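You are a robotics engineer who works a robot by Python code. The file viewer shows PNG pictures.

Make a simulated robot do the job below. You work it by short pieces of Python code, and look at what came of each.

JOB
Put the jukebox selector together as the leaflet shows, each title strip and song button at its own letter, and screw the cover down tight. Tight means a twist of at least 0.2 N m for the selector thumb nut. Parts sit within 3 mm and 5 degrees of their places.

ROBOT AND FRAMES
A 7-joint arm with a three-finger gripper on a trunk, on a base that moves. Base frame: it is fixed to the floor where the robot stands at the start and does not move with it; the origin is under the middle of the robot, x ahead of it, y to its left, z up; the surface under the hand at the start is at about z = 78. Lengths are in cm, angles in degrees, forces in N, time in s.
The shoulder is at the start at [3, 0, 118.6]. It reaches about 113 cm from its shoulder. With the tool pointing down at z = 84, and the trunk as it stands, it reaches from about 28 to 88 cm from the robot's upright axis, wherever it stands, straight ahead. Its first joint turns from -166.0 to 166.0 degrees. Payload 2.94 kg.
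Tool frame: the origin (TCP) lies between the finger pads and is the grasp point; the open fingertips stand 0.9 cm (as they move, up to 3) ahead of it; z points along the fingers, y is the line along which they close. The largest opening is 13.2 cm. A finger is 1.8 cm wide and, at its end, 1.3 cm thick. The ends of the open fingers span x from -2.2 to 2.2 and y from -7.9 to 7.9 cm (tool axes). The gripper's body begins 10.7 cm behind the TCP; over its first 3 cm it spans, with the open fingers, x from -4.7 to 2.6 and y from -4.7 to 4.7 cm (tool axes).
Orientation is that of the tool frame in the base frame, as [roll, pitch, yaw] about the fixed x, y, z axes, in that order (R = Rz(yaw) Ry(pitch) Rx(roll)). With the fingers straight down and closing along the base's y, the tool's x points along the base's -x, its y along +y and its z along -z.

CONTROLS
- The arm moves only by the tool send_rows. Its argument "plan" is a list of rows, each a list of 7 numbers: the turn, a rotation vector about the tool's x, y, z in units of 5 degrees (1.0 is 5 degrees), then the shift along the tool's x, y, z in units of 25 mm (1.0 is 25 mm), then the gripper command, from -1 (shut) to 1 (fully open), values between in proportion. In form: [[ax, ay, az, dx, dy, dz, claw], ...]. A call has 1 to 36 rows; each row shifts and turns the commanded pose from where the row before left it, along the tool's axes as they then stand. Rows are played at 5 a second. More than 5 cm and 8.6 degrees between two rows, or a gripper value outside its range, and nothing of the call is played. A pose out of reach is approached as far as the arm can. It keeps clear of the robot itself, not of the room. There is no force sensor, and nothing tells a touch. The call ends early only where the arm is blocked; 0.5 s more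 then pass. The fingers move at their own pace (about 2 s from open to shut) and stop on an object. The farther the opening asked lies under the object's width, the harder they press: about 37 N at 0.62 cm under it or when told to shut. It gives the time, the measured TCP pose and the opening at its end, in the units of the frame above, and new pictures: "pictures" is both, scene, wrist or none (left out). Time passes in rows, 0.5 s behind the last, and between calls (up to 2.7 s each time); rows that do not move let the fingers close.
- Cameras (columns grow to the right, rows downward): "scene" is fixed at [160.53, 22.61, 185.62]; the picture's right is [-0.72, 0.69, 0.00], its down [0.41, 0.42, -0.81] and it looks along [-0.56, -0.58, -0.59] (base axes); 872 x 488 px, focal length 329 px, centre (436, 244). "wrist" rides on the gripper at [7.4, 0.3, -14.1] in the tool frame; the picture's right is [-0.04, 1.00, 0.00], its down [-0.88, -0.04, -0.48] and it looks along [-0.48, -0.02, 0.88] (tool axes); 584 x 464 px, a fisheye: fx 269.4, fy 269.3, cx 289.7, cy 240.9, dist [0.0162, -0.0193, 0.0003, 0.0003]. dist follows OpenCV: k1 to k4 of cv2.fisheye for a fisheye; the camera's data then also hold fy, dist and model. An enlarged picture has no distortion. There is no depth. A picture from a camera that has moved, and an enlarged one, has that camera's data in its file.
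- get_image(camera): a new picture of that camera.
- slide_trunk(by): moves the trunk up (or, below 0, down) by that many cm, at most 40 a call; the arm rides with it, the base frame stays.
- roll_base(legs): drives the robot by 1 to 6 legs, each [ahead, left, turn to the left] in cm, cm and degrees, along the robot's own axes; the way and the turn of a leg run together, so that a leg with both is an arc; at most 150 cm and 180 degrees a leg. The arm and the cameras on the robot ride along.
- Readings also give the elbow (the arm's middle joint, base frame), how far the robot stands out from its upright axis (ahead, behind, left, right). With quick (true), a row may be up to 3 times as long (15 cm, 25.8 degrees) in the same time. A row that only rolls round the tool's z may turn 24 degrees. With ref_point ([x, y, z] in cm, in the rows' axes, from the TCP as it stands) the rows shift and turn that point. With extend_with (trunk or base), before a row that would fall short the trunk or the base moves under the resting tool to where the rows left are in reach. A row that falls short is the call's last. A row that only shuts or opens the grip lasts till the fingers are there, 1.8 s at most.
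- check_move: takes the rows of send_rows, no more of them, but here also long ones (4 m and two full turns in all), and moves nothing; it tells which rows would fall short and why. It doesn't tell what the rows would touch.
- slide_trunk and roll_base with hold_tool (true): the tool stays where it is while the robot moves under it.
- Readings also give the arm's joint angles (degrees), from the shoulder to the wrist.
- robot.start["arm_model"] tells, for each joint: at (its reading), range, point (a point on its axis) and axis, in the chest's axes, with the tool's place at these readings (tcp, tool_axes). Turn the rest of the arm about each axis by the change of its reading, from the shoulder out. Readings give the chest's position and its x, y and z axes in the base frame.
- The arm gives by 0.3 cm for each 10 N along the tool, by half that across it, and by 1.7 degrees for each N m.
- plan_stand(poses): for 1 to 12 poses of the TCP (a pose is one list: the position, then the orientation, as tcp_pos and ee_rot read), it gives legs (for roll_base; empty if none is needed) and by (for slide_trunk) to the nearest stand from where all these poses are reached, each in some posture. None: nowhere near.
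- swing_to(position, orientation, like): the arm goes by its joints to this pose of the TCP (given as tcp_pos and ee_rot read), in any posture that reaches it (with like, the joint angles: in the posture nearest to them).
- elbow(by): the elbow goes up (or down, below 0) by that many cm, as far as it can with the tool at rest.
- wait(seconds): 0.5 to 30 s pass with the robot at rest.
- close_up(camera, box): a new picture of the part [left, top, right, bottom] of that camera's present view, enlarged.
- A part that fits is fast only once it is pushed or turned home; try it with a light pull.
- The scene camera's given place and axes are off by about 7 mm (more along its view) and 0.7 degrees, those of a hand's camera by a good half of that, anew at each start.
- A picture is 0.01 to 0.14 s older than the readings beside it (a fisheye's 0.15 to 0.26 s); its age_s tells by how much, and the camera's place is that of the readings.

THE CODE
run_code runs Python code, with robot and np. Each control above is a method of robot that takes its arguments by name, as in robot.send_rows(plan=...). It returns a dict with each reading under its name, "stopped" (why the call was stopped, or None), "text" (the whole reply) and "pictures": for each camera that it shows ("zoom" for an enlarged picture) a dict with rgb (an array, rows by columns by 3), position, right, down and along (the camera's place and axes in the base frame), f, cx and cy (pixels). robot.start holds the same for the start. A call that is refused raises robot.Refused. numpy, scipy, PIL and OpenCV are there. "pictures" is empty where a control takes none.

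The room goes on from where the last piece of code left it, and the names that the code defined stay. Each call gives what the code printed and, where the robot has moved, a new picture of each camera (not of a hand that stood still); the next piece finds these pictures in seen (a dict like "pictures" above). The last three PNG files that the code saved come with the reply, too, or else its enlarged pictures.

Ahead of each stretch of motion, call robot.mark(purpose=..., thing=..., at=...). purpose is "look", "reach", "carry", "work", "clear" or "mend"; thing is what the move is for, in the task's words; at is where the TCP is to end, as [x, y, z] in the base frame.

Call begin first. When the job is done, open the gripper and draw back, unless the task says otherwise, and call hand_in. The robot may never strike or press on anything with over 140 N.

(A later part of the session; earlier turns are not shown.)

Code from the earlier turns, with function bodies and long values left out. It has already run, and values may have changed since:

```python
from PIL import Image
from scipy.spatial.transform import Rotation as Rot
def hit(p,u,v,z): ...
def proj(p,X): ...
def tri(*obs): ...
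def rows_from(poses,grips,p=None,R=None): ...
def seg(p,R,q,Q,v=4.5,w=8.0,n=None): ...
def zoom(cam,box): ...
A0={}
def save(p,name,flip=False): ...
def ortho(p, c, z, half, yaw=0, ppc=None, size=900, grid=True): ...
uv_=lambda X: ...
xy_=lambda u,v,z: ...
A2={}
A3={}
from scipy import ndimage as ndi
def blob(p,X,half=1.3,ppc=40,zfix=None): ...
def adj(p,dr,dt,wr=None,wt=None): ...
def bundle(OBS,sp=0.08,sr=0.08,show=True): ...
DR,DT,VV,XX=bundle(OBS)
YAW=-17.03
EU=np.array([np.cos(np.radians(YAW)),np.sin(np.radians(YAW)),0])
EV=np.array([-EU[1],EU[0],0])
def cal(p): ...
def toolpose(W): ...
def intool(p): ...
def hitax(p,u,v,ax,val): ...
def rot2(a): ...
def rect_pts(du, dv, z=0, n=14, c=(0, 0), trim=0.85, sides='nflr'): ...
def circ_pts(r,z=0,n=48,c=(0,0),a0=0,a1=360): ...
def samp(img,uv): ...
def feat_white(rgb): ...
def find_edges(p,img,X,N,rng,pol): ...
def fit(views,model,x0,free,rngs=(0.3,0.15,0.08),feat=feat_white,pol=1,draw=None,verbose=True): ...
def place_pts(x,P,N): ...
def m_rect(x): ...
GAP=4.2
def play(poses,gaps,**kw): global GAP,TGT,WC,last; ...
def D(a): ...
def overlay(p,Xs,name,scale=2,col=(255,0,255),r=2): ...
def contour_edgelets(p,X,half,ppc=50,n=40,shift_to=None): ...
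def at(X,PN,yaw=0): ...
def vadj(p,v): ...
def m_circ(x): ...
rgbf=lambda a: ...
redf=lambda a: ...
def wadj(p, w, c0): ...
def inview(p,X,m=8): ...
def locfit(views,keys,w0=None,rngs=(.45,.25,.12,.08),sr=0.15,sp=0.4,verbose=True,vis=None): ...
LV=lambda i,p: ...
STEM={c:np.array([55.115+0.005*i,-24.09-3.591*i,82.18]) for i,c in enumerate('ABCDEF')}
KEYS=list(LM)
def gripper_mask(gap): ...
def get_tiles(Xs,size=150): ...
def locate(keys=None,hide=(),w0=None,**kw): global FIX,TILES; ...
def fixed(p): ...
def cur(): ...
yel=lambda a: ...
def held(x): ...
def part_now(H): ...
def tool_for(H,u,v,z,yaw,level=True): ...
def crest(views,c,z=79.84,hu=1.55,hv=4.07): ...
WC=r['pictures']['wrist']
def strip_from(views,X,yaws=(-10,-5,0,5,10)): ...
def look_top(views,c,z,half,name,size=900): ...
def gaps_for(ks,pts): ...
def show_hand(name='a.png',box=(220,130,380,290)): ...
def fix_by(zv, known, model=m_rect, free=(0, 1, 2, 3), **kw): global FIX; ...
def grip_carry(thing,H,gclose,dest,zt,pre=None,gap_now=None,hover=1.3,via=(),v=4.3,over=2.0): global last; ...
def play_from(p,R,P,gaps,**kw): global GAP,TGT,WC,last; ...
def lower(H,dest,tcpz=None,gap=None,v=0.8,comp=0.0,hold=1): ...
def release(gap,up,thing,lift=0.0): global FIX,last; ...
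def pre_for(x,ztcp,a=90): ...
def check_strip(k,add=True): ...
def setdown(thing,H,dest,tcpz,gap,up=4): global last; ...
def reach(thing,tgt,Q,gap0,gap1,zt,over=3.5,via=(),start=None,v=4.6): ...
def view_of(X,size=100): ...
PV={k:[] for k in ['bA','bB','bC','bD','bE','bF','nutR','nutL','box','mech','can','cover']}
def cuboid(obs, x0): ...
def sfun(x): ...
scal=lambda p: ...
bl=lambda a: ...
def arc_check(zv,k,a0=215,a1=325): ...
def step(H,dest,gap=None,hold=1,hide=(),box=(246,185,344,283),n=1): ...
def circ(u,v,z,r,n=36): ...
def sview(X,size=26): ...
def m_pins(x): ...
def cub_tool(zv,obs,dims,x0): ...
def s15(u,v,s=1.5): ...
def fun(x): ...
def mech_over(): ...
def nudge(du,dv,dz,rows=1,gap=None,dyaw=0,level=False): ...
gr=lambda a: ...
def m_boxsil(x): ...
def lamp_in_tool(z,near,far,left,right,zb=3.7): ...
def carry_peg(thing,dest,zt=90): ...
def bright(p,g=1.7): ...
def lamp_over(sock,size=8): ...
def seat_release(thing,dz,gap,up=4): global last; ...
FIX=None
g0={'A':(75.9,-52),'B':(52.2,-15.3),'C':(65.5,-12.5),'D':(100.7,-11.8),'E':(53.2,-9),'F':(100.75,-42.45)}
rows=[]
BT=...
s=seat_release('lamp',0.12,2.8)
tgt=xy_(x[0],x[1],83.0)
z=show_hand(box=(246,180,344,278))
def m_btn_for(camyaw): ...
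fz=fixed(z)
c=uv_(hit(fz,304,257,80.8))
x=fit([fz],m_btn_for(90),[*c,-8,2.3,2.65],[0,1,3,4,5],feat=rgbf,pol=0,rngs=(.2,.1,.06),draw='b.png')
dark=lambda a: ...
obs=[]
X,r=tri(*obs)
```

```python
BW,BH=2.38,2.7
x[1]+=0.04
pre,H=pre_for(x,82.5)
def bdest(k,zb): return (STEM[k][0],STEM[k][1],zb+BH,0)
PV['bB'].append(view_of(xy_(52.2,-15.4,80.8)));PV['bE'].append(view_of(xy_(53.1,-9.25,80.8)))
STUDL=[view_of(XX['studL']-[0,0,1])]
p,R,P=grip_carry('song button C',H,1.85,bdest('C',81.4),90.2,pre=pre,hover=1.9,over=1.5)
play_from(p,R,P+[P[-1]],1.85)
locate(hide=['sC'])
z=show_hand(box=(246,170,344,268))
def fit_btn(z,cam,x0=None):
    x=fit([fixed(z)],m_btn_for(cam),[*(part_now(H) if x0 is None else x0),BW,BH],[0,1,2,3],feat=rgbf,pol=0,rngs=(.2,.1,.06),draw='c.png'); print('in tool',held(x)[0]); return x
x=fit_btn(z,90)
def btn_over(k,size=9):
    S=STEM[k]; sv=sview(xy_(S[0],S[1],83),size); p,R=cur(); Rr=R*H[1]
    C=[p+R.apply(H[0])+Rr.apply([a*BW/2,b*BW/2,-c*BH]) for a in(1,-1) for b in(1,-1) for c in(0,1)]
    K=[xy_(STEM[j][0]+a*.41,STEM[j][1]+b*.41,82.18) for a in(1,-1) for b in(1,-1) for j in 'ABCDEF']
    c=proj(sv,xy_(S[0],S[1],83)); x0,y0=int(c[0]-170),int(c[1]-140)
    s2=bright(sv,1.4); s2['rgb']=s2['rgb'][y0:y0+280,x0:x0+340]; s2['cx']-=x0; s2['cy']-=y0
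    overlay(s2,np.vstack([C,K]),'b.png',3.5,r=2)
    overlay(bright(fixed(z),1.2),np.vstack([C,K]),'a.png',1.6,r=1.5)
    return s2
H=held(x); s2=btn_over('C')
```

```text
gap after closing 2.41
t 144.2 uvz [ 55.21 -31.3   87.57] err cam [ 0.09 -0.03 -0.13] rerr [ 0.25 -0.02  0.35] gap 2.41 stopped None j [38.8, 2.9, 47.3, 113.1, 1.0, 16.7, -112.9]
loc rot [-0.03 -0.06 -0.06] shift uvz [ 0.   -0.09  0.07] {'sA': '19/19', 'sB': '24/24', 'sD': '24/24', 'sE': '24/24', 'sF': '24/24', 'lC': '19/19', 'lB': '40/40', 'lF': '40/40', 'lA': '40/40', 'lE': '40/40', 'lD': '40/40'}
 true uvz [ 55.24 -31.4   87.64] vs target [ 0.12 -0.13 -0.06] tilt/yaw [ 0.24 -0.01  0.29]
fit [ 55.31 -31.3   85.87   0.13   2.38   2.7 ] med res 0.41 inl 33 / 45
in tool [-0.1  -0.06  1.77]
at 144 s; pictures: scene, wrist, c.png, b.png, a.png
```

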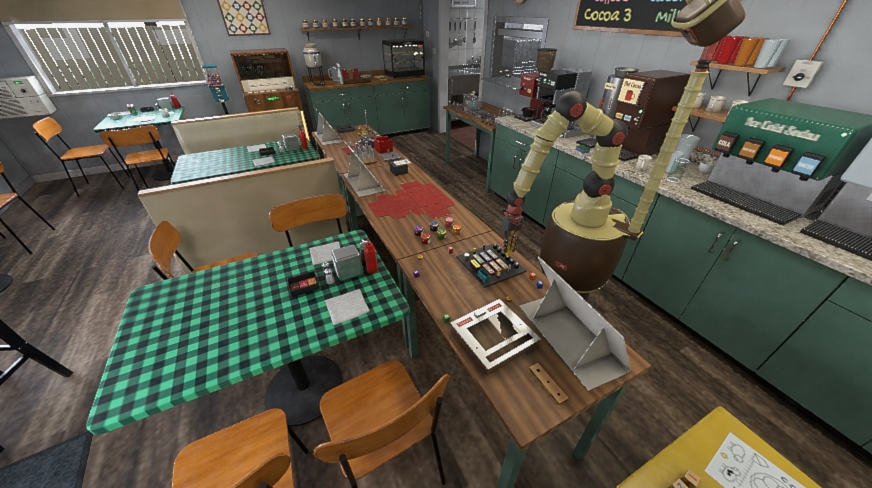

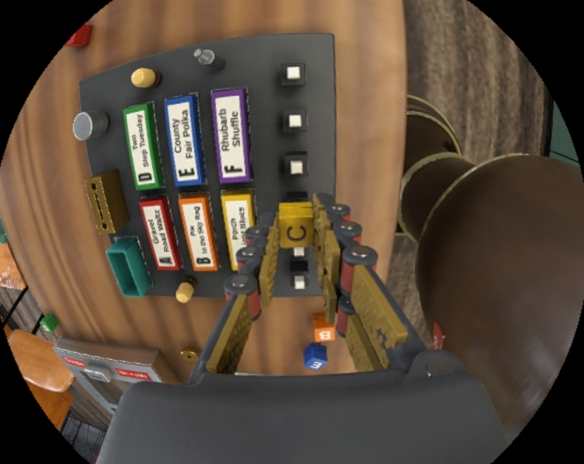

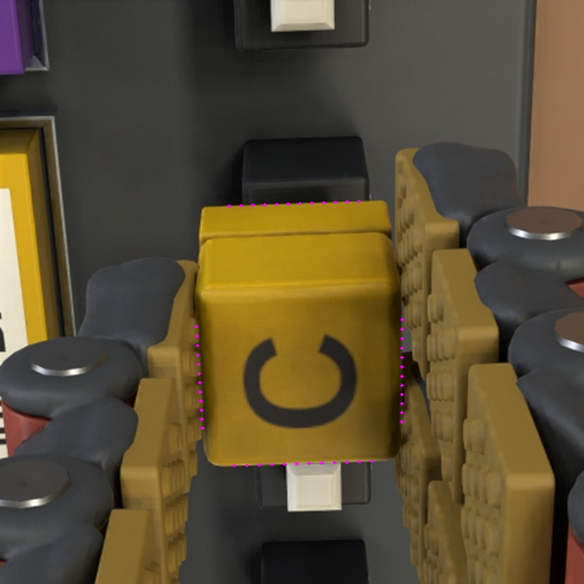

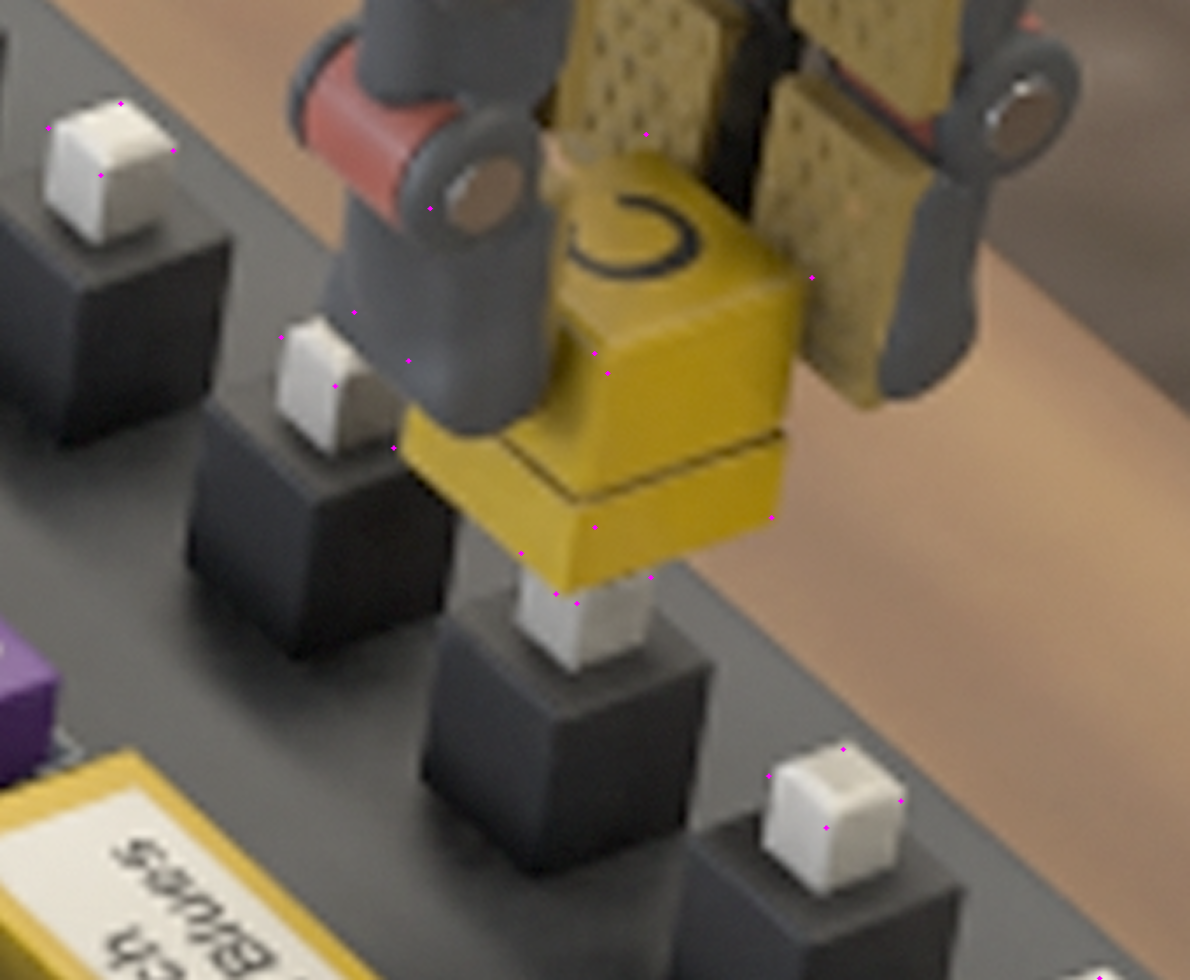

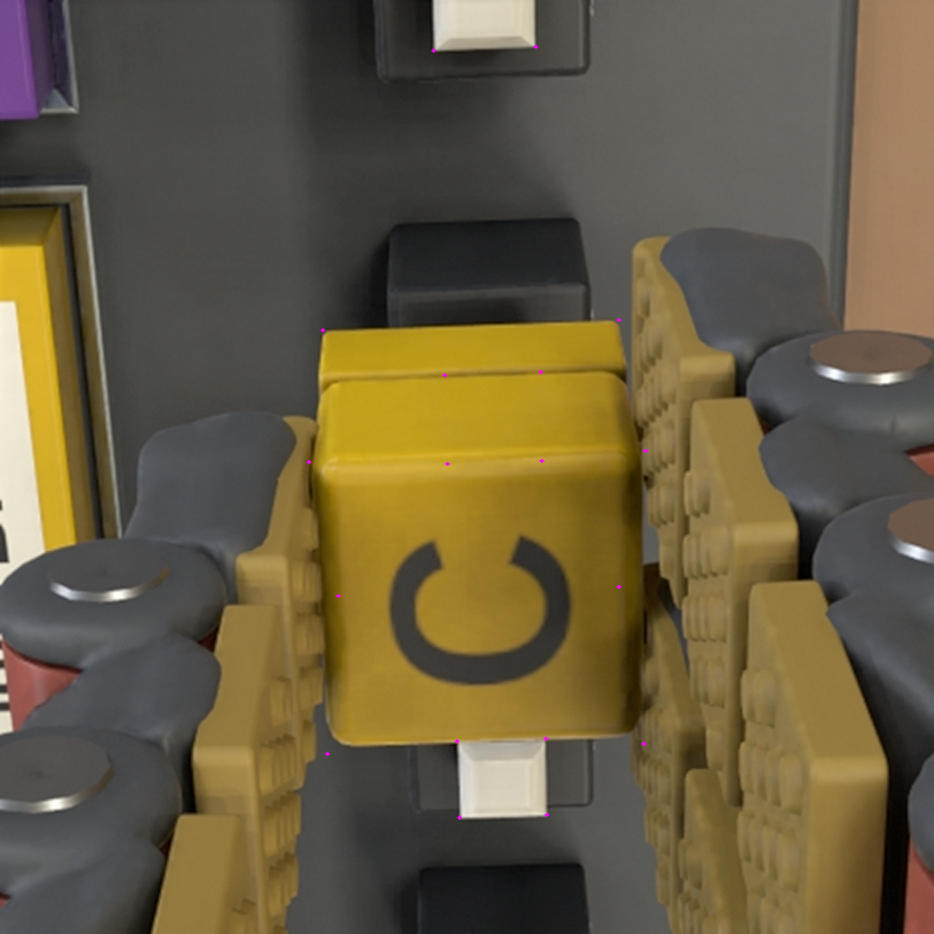

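```python
H=(np.array([-0.13,-0.05,1.8]),H[1])
lower(H,bdest('C',82.4),comp=0.1)
locate(hide=['sC'])
z=show_hand(box=(246,170,344,268)); print(part_now(H)-bdest('C',82.18))
s2=btn_over('C')
```

```text
t 144.9 uvz [ 54.88 -31.2   86.97] err cam [-0.19  0.2   0.17] read [-0.01 -0.07  0.26] rerr [0.19 0.06 0.32] [ 0.19 -0.06  0.07] gap 2.41 stopped None j [38.8, 3.6, 48.0, 112.9, 0.9, 15.5, -112.9]
loc rot [-0.   -0.16 -0.18] shift uvz [ 0.07 -0.19  0.06] {'sA': '19/19', 'sB': '18/18', 'sD': '24/24', 'sE': '24/24', 'sF': '24/24', 'lC': '20/20', 'lB': '40/40', 'lF': '40/40', 'lA': '40/40', 'lE': '40/40', 'lD': '40/40'}
 true uvz [ 55.01 -31.37  87.04] vs target [-0.06  0.03  0.24] tilt/yaw [ 0.21 -0.04  0.14]
[-0.06  0.04  0.36  0.14]
at 145 s; pictures: scene, wrist, b.png, a.png
```

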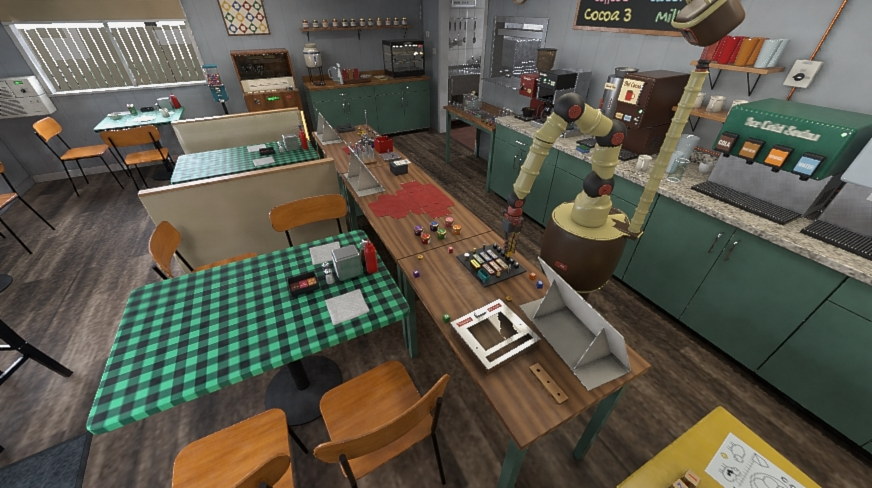

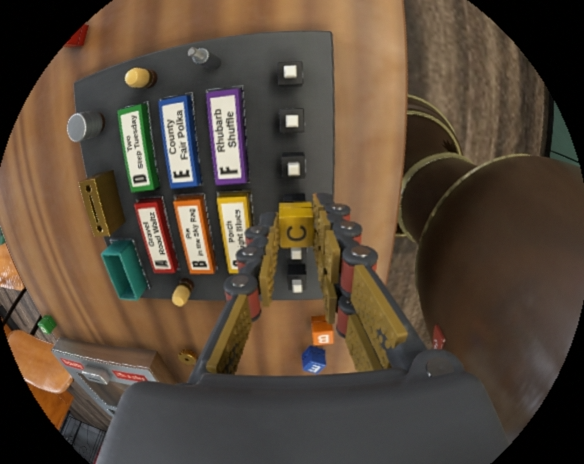

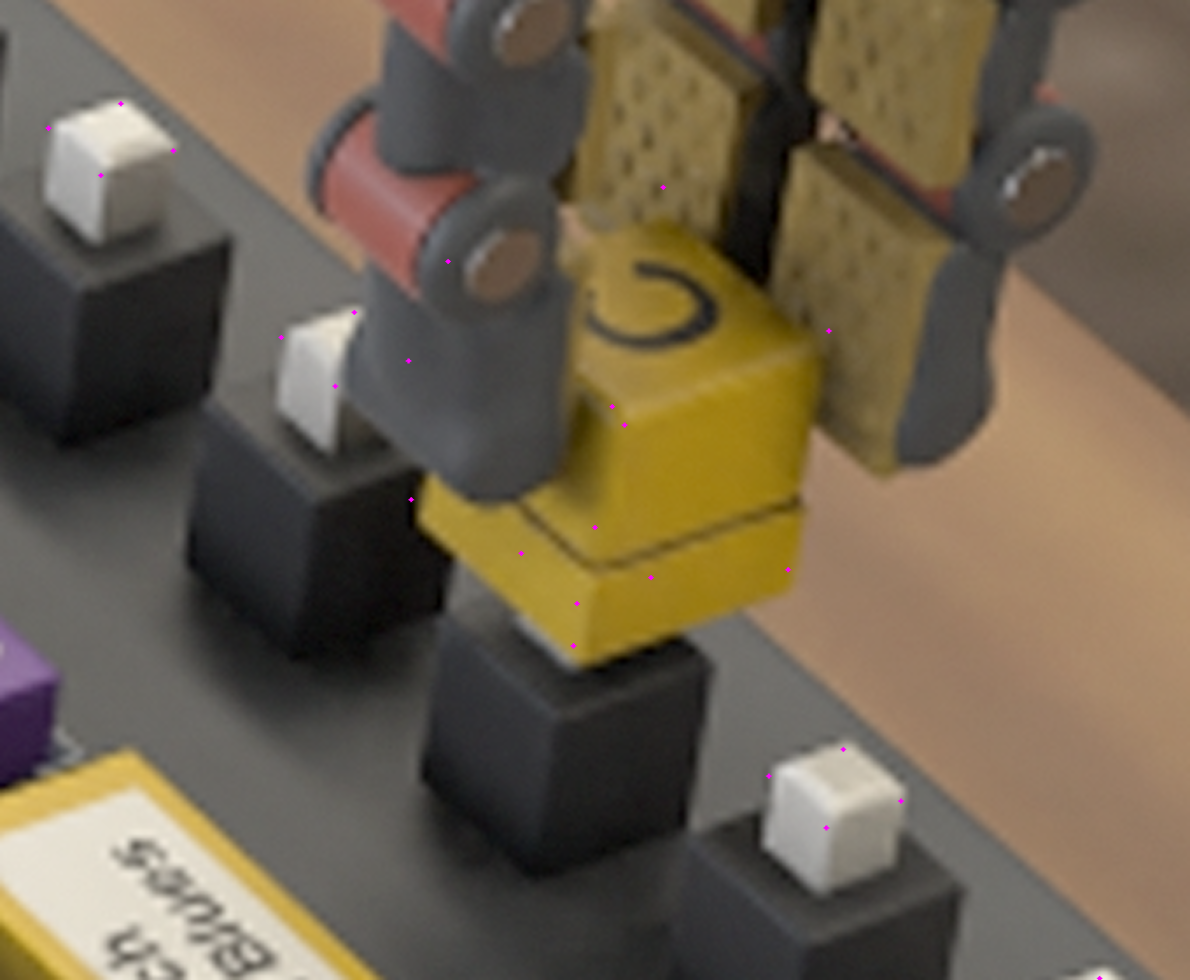

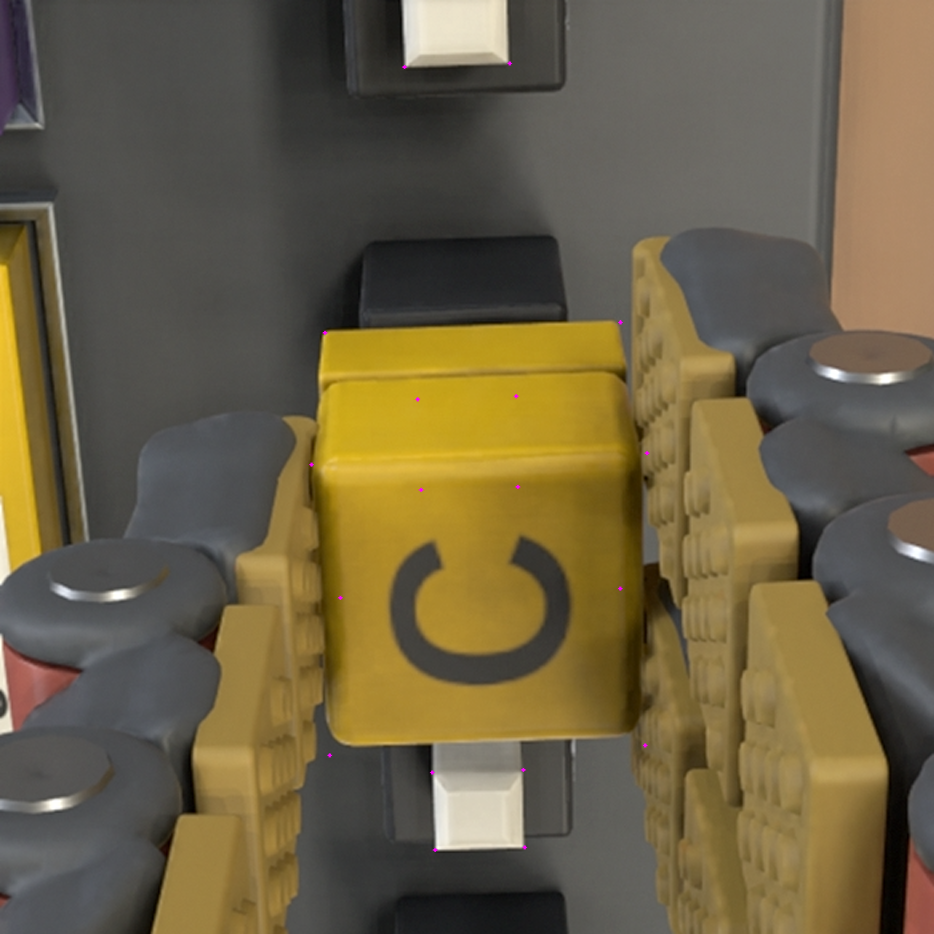

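```python
# local refinement of the scene camera at the stems, and a fix of the hand along the wrist camera's ray
def sview2(X,size=9):
    sv=sview(X,size); k=sv['f']/s2['f']; sv['cx']+=2/3.5*k; sv['cy']-=5/3.5*k
    return sv
def ray_fix(k,apply=True):
    global FIX
    S=STEM[k]; sv=sview2(xy_(S[0],S[1],83)); p,R=cur(); Rr=R*H[1]; B=p+R.apply(H[0]); d=B-fixed(WC)['position']; d/=np.linalg.norm(d)
    M=Rr.as_matrix(); 
    P=[];N=[]
    # the two lower edges that face the scene camera
    for ax,sg in((0,1),(1,1)):
        for t in np.linspace(-.8,.8,14)*BW/2:
            v=np.zeros(3); v[ax]=sg*BW/2; v[1-ax]=t; v[2]=-BH; n=np.zeros(3); n[ax]=sg; P.append(v);N.append(n)
    P=np.array(P)@M.T;N=np.array(N)@M.T
    g=lambda a:(255*(a/255.)**0.6).astype(np.float32)
    x=fit([sv],lambda x:(B+d*x[0]+P,N),[0.0],[0],feat=g,pol=0,rngs=(.45,.25,.15),verbose=False)
    x2=fit([sv],lambda x:(B+d*x[0]+x[1]*EU+P,N),[x[0],0],[0,1],feat=g,pol=0,rngs=(.2,.15),verbose=False)
    print('along the ray',x.round(2),'with du free',x2.round(2))
    if apply: FIX=(FIX[0],FIX[1]+np.r_[0,0,0,d*x[0]],FIX[2])
    print('button off',part_now(H)-bdest(k,82.18))
_sv=sview
def btn_over(k,size=9):
    S=STEM[k]; sv=sview2(xy_(S[0],S[1],83),size); p,R=cur(); Rr=R*H[1]
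    C=[p+R.apply(H[0])+Rr.apply([a*BW/2,b*BW/2,-c*BH]) for a in(1,-1) for b in(1,-1) for c in(0,1)]
    K=[xy_(STEM[j][0]+a*.41,STEM[j][1]+b*.41,82.18) for a in(1,-1) for b in(1,-1) for j in 'ABCDEF']
    c=proj(sv,xy_(S[0],S[1],83)); x0,y0=int(c[0]-170),int(c[1]-140)
    s3=bright(sv,1.4); s3['rgb']=s3['rgb'][y0:y0+280,x0:x0+340]; s3['cx']-=x0; s3['cy']-=y0
    overlay(s3,np.vstack([C,K]),'b.png',2.6,r=1.6)
    overlay(bright(fixed(z),1.2),np.vstack([C,K]),'a.png',1.2,r=1.3)
ray_fix('C')
def enter(k,dz,n=2):
    o=part_now(H)-bdest(k,82.18); p,R=cur(); q=p-o[0]*EU-o[1]*EV
    Q=Rot.from_euler('z',-o[3],degrees=True)*R if abs(o[3])>0.6 else R
    P=[(q,Q)]+[(q-[0,0,dz*(i+1)/n],Q) for i in range(n)]
    play(P+[P[-1]],GAP)
def look_btn(k):
    global z
    locate(hide=['s'+k]); z=show_hand(box=(246,170,344,268)); ray_fix(k); btn_over(k)
enter('C',0.6)
look_btn('C')
```

```text
along the ray [0.26] with du free [0.25 0.06]
button off [-0.07  0.15  0.12  0.14]
t 145.9 uvz [ 55.07 -31.31  86.36] err cam [-0.    0.09  0.15] read [ 0.23 -0.16  0.23] rerr [0.12 0.11 0.04] [ 0.13  0.11 -0.07] gap 2.41 stopped None j [38.9, 4.4, 48.3, 112.2, 1.0, 15.1, -113.1]
loc rot [ 0.04 -0.03 -0.04] shift uvz [ 0.04 -0.17 -0.02] {'sA': '21/21', 'sB': '23/23', 'sD': '24/24', 'sE': '24/24', 'sF': '24/24', 'lC': '18/18', 'lB': '40/40', 'lF': '40/40', 'lA': '40/40', 'lE': '40/40', 'lD': '40/40'}
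 true uvz [ 55.12 -31.48  86.35] vs target [ 0.05 -0.07  0.14] tilt/yaw [ 0.12  0.12 -0.  ]
along the ray [0.1] with du free [0.09 0.03]
button off [ 0.04 -0.02 -0.42  0.14]
at 146 s; pictures: scene, wrist, b.png, a.png
```

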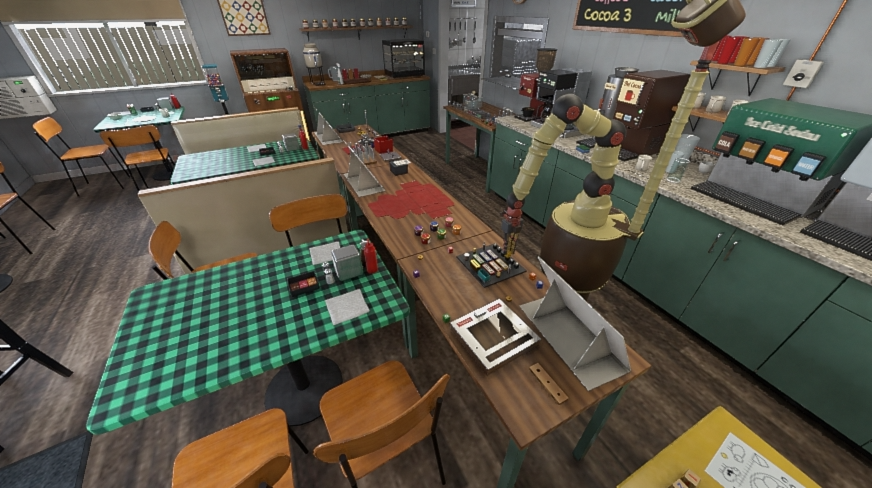

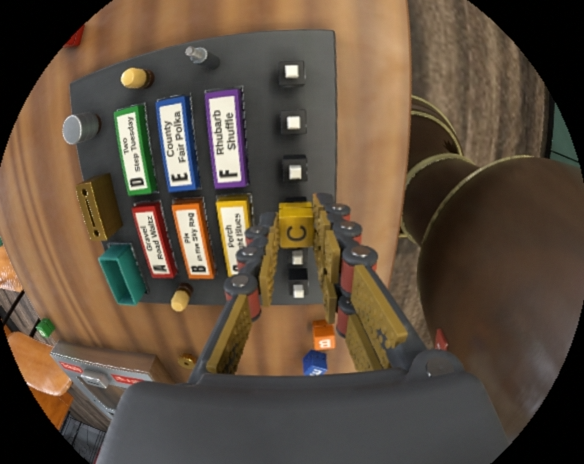

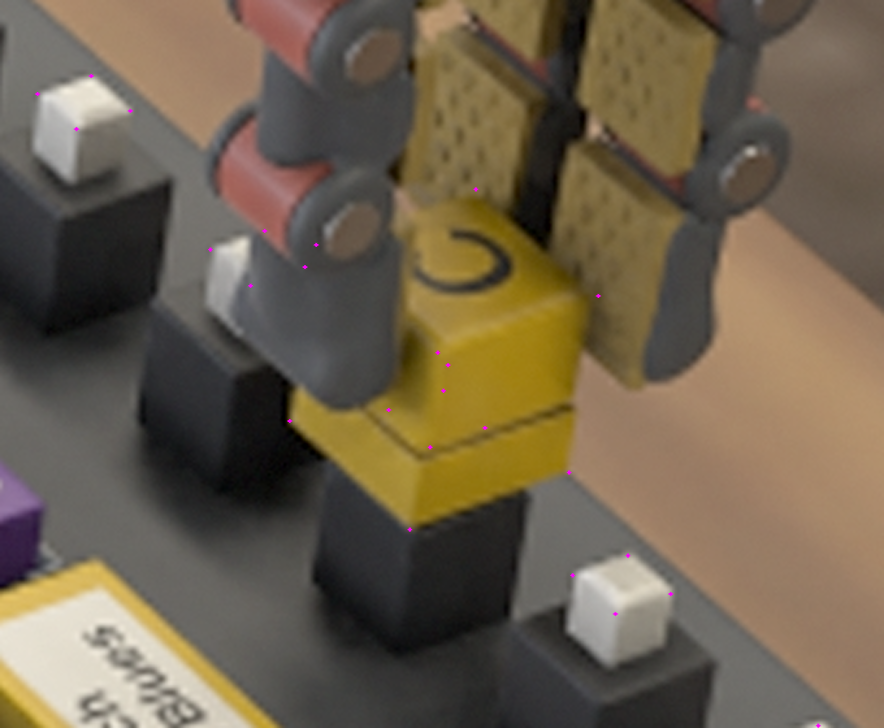

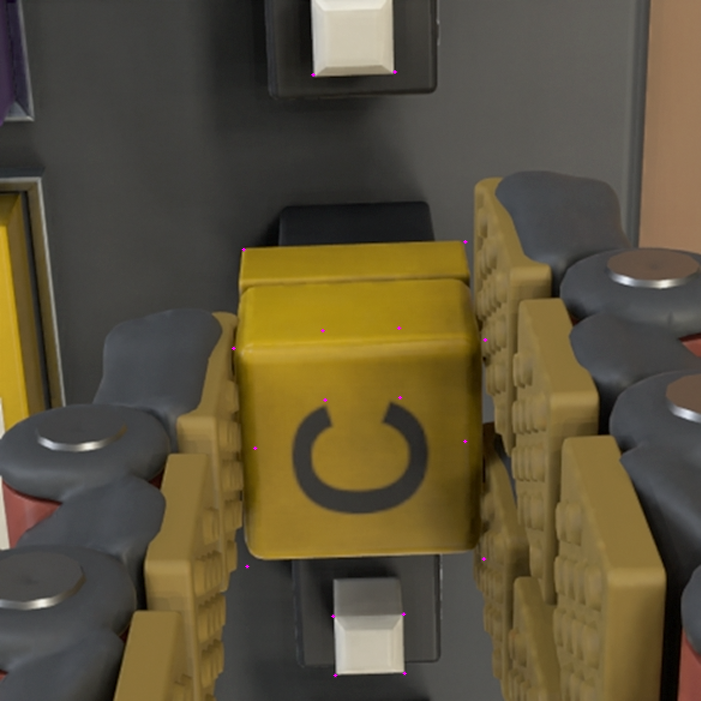

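```python
robot.mark(purpose='work',thing='song button C',at=(cur()[0]-[0,0,.4]).tolist())
nudge(0,0,-0.7,rows=2)
look_btn('C')
```

```text
t 146.6 uvz [ 55.03 -31.27  85.9 ] err cam [-0.09  0.16  0.35] read [ 0.06 -0.07  0.49] rerr [-0.2   0.1   0.09] [-0.12  0.06 -0.07] gap 2.41 stopped None j [38.9, 5.0, 48.5, 111.8, 0.8, 14.8, -112.9]
loc rot [ 0.07 -0.11 -0.06] shift uvz [ 0.01 -0.18  0.02] {'sA': '20/20', 'sB': '22/22', 'sD': '24/24', 'sE': '24/24', 'sF': '24/24', 'lC': '19/19', 'lB': '40/40', 'lF': '40/40', 'lA': '40/40', 'lE': '40/40', 'lD': '40/40'}
 true uvz [ 55.08 -31.43  85.94] vs target [-0.05  0.01  0.39] tilt/yaw [-0.13 -0.04  0.03]
along the ray [0.08] with du free [ 0.09 -0.01]
button off [-0.    0.02 -0.81  0.17]
at 147 s; pictures: scene, wrist, b.png, a.png
```

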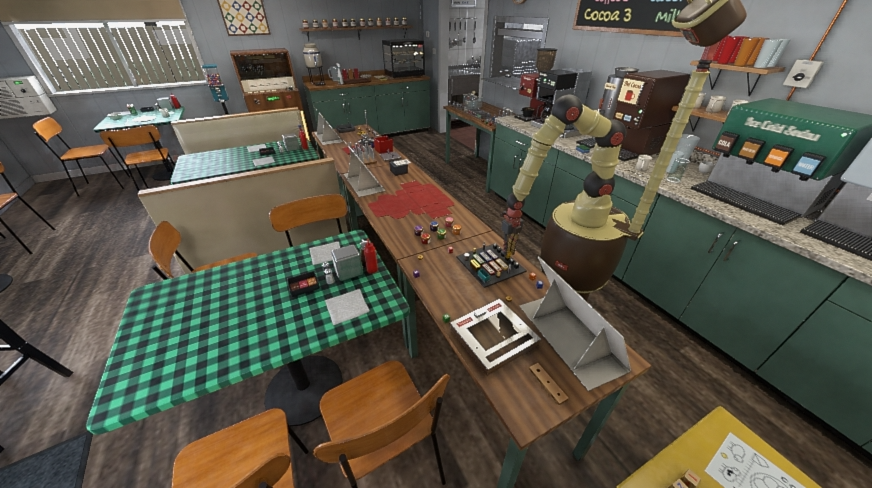

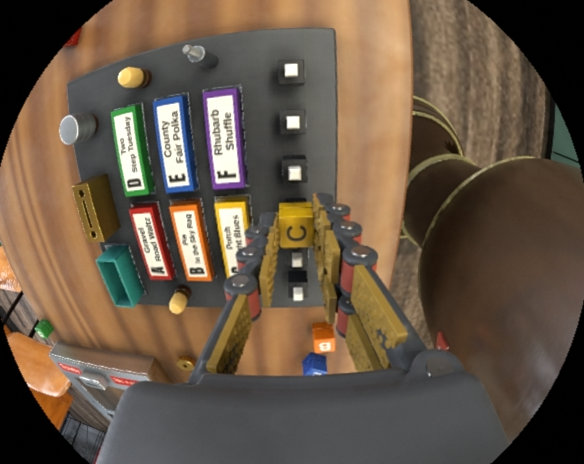

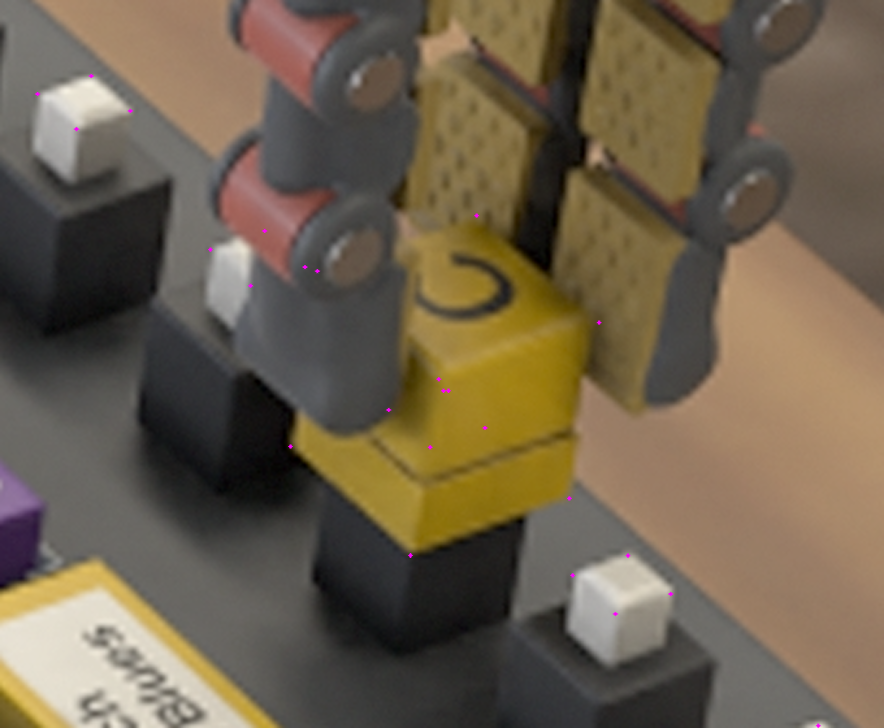

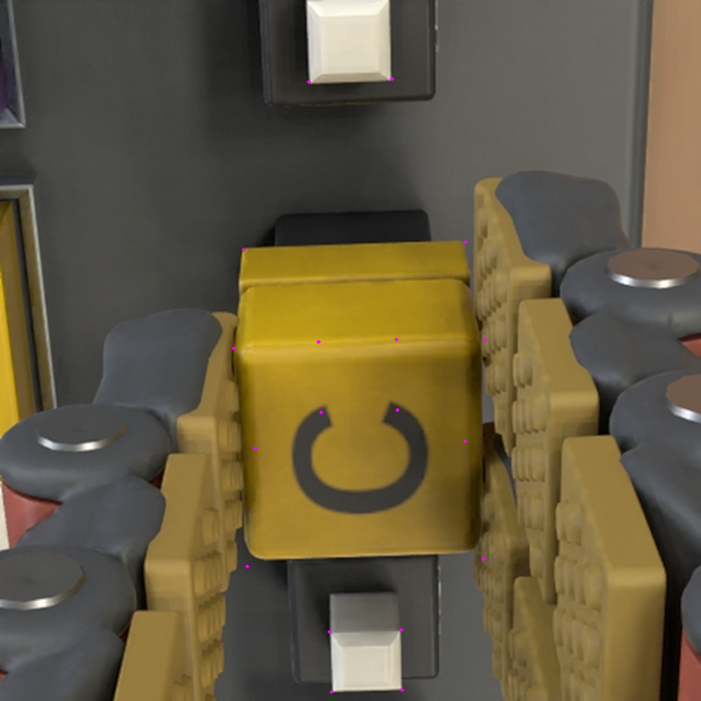

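```python
KEYS.remove('sC')
def chk(way,start=None):
    p,R=start or cur()
    rows=[]
    P=[]
    for q,Q in way:
        Q=Q if Q is not None else R
        P.append((np.array(q,float),Q)); R=Q
    p,R=start or cur()
    out=[]
    a,A=p,R
    for q,Q in P:
        out+=seg(a,A,q,Q,v=12,w=25); a,A=q,Q
    print(robot.check_move(plan=rows_from(out,[0]*len(out),p,R))['text'])
p,R=cur()
x=BT['B']; tgt=xy_(x[0],x[1],82.9)
chk([(p+[0,0,3],None),(tgt+[0,0,6],D(4)),(tgt,None),(tgt+[0,0,6],None),(xy_(55.1,-27.7,89),D(-90)),(xy_(55.1,-27.7,85.8),None)])
```

```text
every row is in reach
at 147 s; pictures: scene, wrist
```

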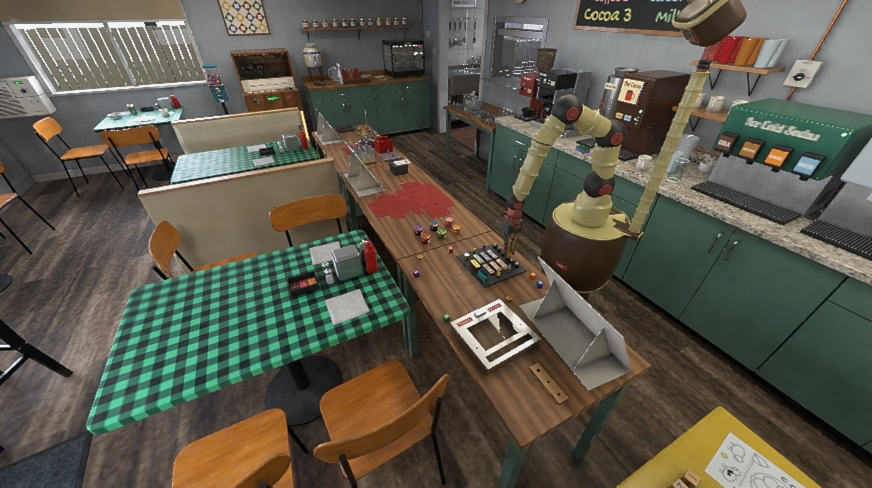

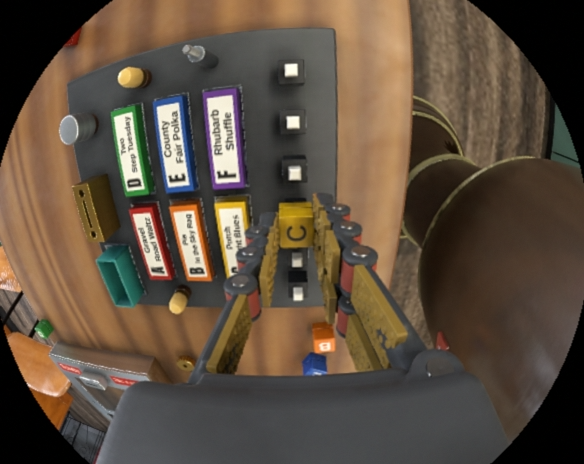

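```python
def rel_start(thing,gap,load=0.25):
    p,R=cur(); release(gap,4,thing); return (p-[0,0,load],R)
s=rel_start('song button C',3.4)
x=BT['B']; tgt=xy_(x[0],x[1],83.0)
reach('song button B',tgt,D(x[3]-90),3.4,3.9,89,start=s)
FIX=None
z=show_hand(box=(246,180,344,278))
def find_btn(k,cam):
    global FIX
    FIX=None; cz=cal(z)
    # coarse: the letter's blob, then the outline
    p,R=cur(); im,f=ortho(cz,p[:2],80.8,1.6,YAW,40); g=im.astype(float).min(2); m=g>0.7*g.max()
    lab,n=ndi.label(m); i=1+np.argmax([(lab==j).sum() for j in range(1,n+1)]); ii,jj=np.nonzero(lab==i)
    c=uv_(f((jj.min()+jj.max())/2,(ii.min()+ii.max())/2))
    x=fit([cz],m_btn_for(cam),[*c,BT[k][3],BW,BH],[0,1,3],feat=rgbf,pol=0,rngs=(.3,.15),verbose=False)
    x=fit([cz],m_btn_for(cam),x,[0,1,2,3],feat=rgbf,pol=0,rngs=(.15,.08,.05),draw='c.png')
    FIX=(id(WC),np.r_[0,0,0,xy_(*BT[k][:3])-xy_(*x[:3])],cal(WC)['position']); x[:3]=BT[k][:3]
    print('tool',uv_(cur()[0]),'button in tool',held(x)[0]); return x
x=find_btn('B',-90)
save(sview(xy_(55,-28,82),16),'b.png')
```

```text
released, gap 3.39 t 147.6
t 151.8 uvz [ 52.34 -15.68  82.96] err cam [ 0.14 -0.28 -0.04] rerr [-0.14  0.3  -0.22] gap 3.93 stopped None j [12.8, 2.2, 54.3, 116.0, -0.4, 7.5, 0.9]
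fit [ 52.2  -15.51  80.84  95.1    2.38   2.7 ] med res 0.19 inl 39 / 44
tool [ 52.34 -15.57  82.91] button in tool [0.11 0.19 2.11]
at 152 s; pictures: scene, wrist, a.png, c.png, b.png
```

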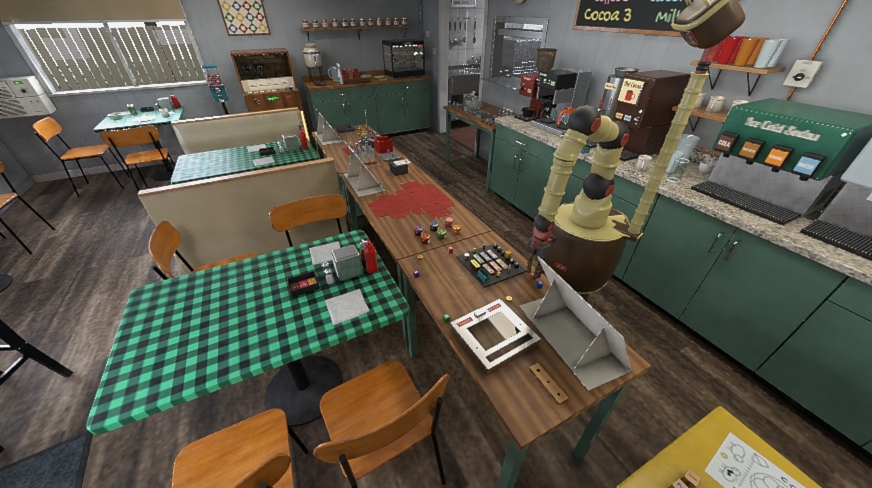

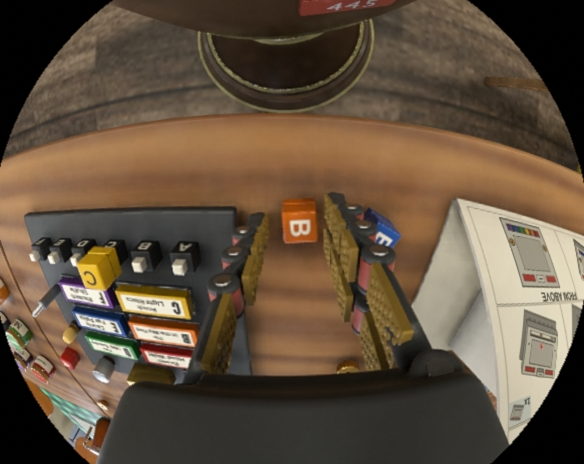

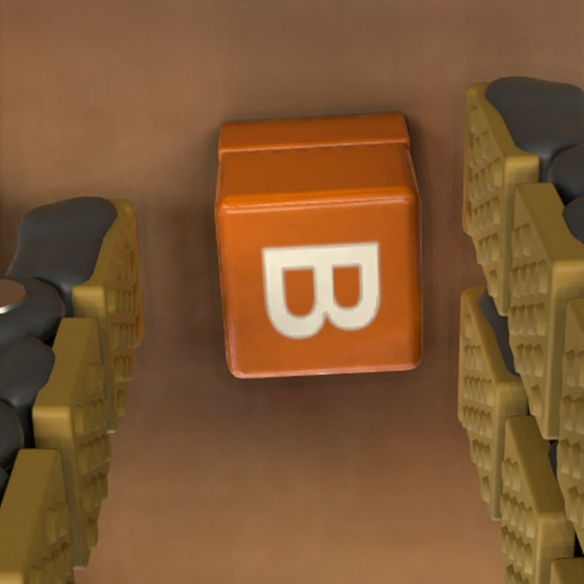

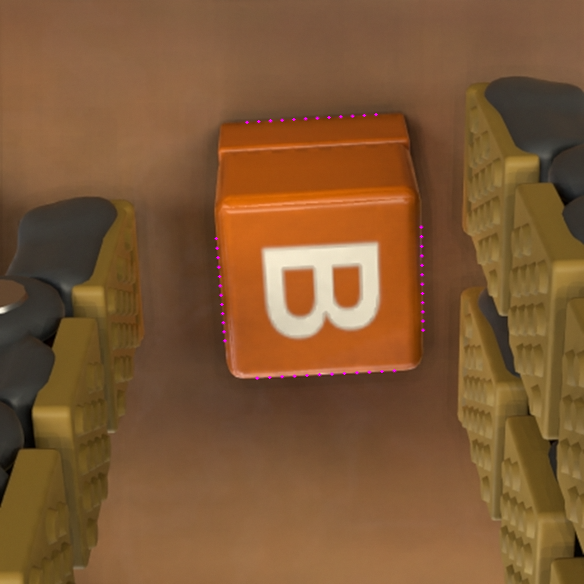

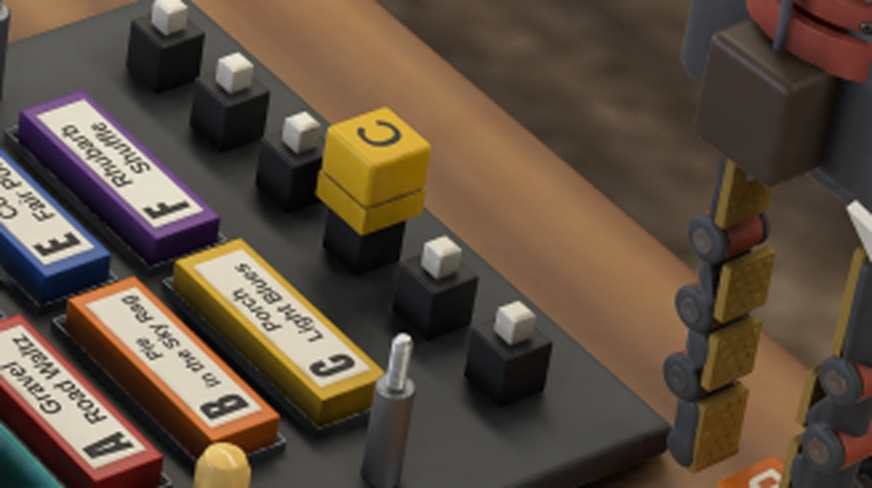

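```python
def btn_carry(k,x,cam,zt,via=()):
    global H,z
    pre,H=pre_for(x,82.5,cam)
    p,R,P=grip_carry('song button '+k,H,1.85,bdest(k,81.38),zt,pre=pre,hover=1.85,over=1.3,via=via)
    play_from(p,R,P+[P[-1]],1.85)
    locate(hide=['s'+k])
    z=show_hand(box=(246,170,344,268))
    x=fit_btn(z,cam); H=held(x)
    ray_fix(k); btn_over(k)
btn_carry('B',x,-90,89)
```

```text
gap after closing 2.39
t 157.9 uvz [ 55.09 -28.22  87.64] err cam [-0.03 -0.54  0.01] rerr [-0.18 -0.4   0.03] gap 2.39 stopped None j [33.2, 0.7, 47.8, 115.3, 0.3, 15.6, 73.7]
loc rot [ 0.    0.07 -0.13] shift uvz [ 0.21  0.18 -0.05] {'sA': '20/24', 'sD': '24/24', 'sE': '23/23', 'sF': '24/24', 'lC': '19/19', 'lB': '40/40', 'lA': '40/40', 'lD': '16/20'}
 true uvz [ 55.27 -28.04  87.58] vs target [ 0.15 -0.36 -0.05] tilt/yaw [-0.07 -0.37 -0.1 ]
fit [ 55.22 -27.91  85.98  -0.61   2.38   2.7 ] med res 0.31 inl 40 / 47
in tool [ 0.13 -0.06  1.6 ]
along the ray [0.11] with du free [ 0.35 -0.22]
button off [ 0.1  -0.28  1.   -0.61]
at 158 s; pictures: scene, wrist, c.png, b.png, a.png
```

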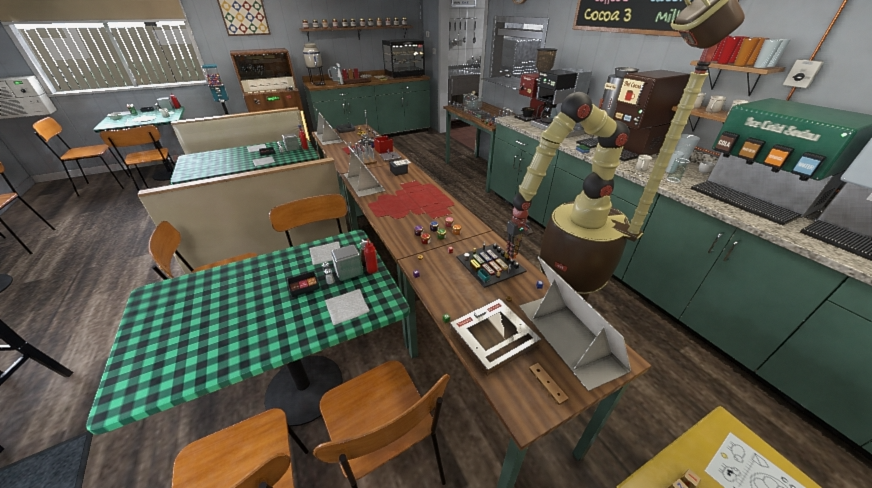

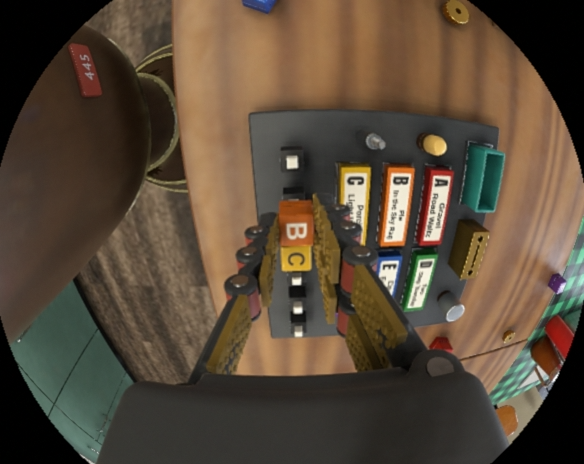

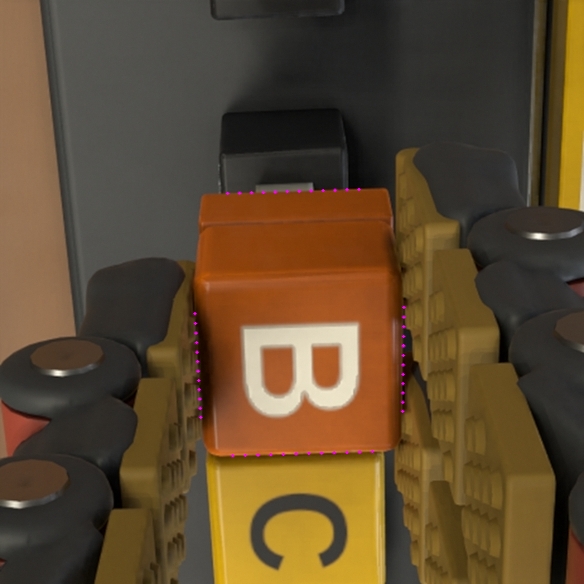

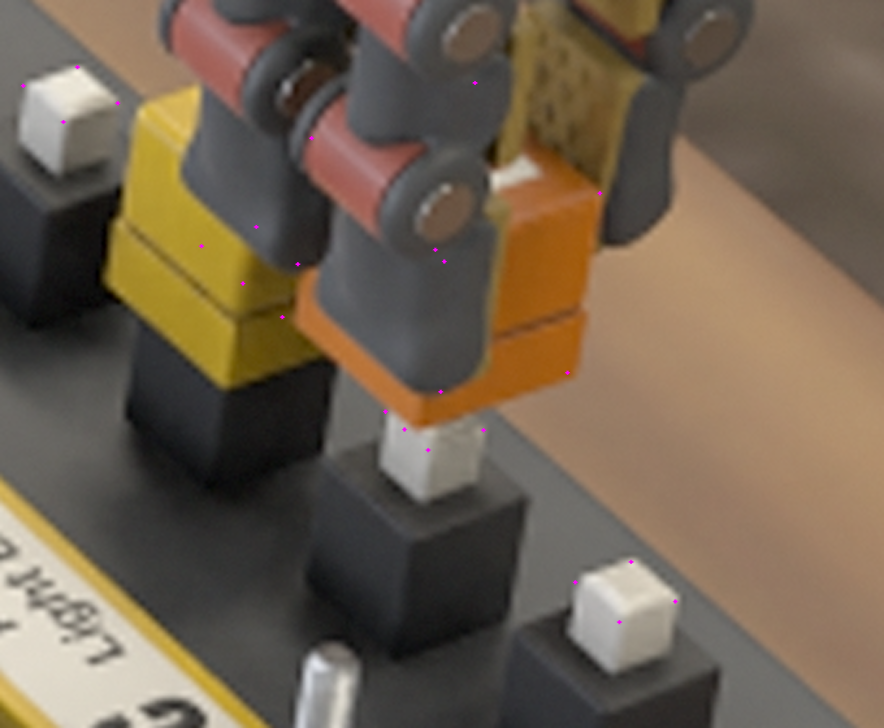

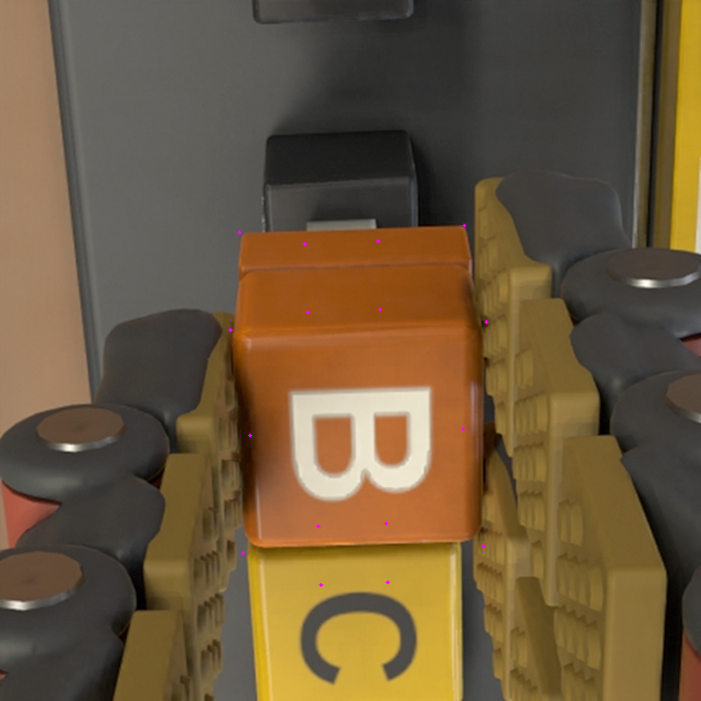

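```python
S=STEM['B']; sv=sview2(xy_(S[0],S[1],82.5),9)
c=proj(sv,xy_(S[0],S[1],82.3)); x0,y0=int(c[0]-150),int(c[1]-110)
s3=bright(sv,1.5); s3['rgb']=s3['rgb'][y0:y0+220,x0:x0+280]; s3['cx']-=x0; s3['cy']-=y0
p,R=cur(); Rr=R*H[1]
C=[p+R.apply(H[0])+Rr.apply([a*BW/2,b*BW/2,-c*BH]) for a in(1,-1) for b in(1,-1) for c in(0,1)]
K=[xy_(STEM[j][0]+a*.41,STEM[j][1]+b*.41,zz) for a,b in((1,1),(1,-1),(-1,1)) for j in 'ABD' for zz in(82.18,81.38)]
K+=[xy_(STEM['C'][0]+a*BW/2,STEM['C'][1]+b*BW/2,81.38) for a,b in((1,1),(1,-1),(-1,1))]
overlay(s3,np.vstack([C,K]),'b.png',5,r=2)
print(sv['f'],s2['f'])
zz=zoom('wrist',[246,140,344,238]); overlay(fixed(zz),np.vstack([C,K,[xy_(STEM[j][0]+a*.41,STEM[j][1]-.41,82.18) for a in(1,-1) for j in 'A']]),'a.png',1.6,r=1.5)
```

```text
5260.2 5260.2
at 158 s; pictures: b.png, a.png
```

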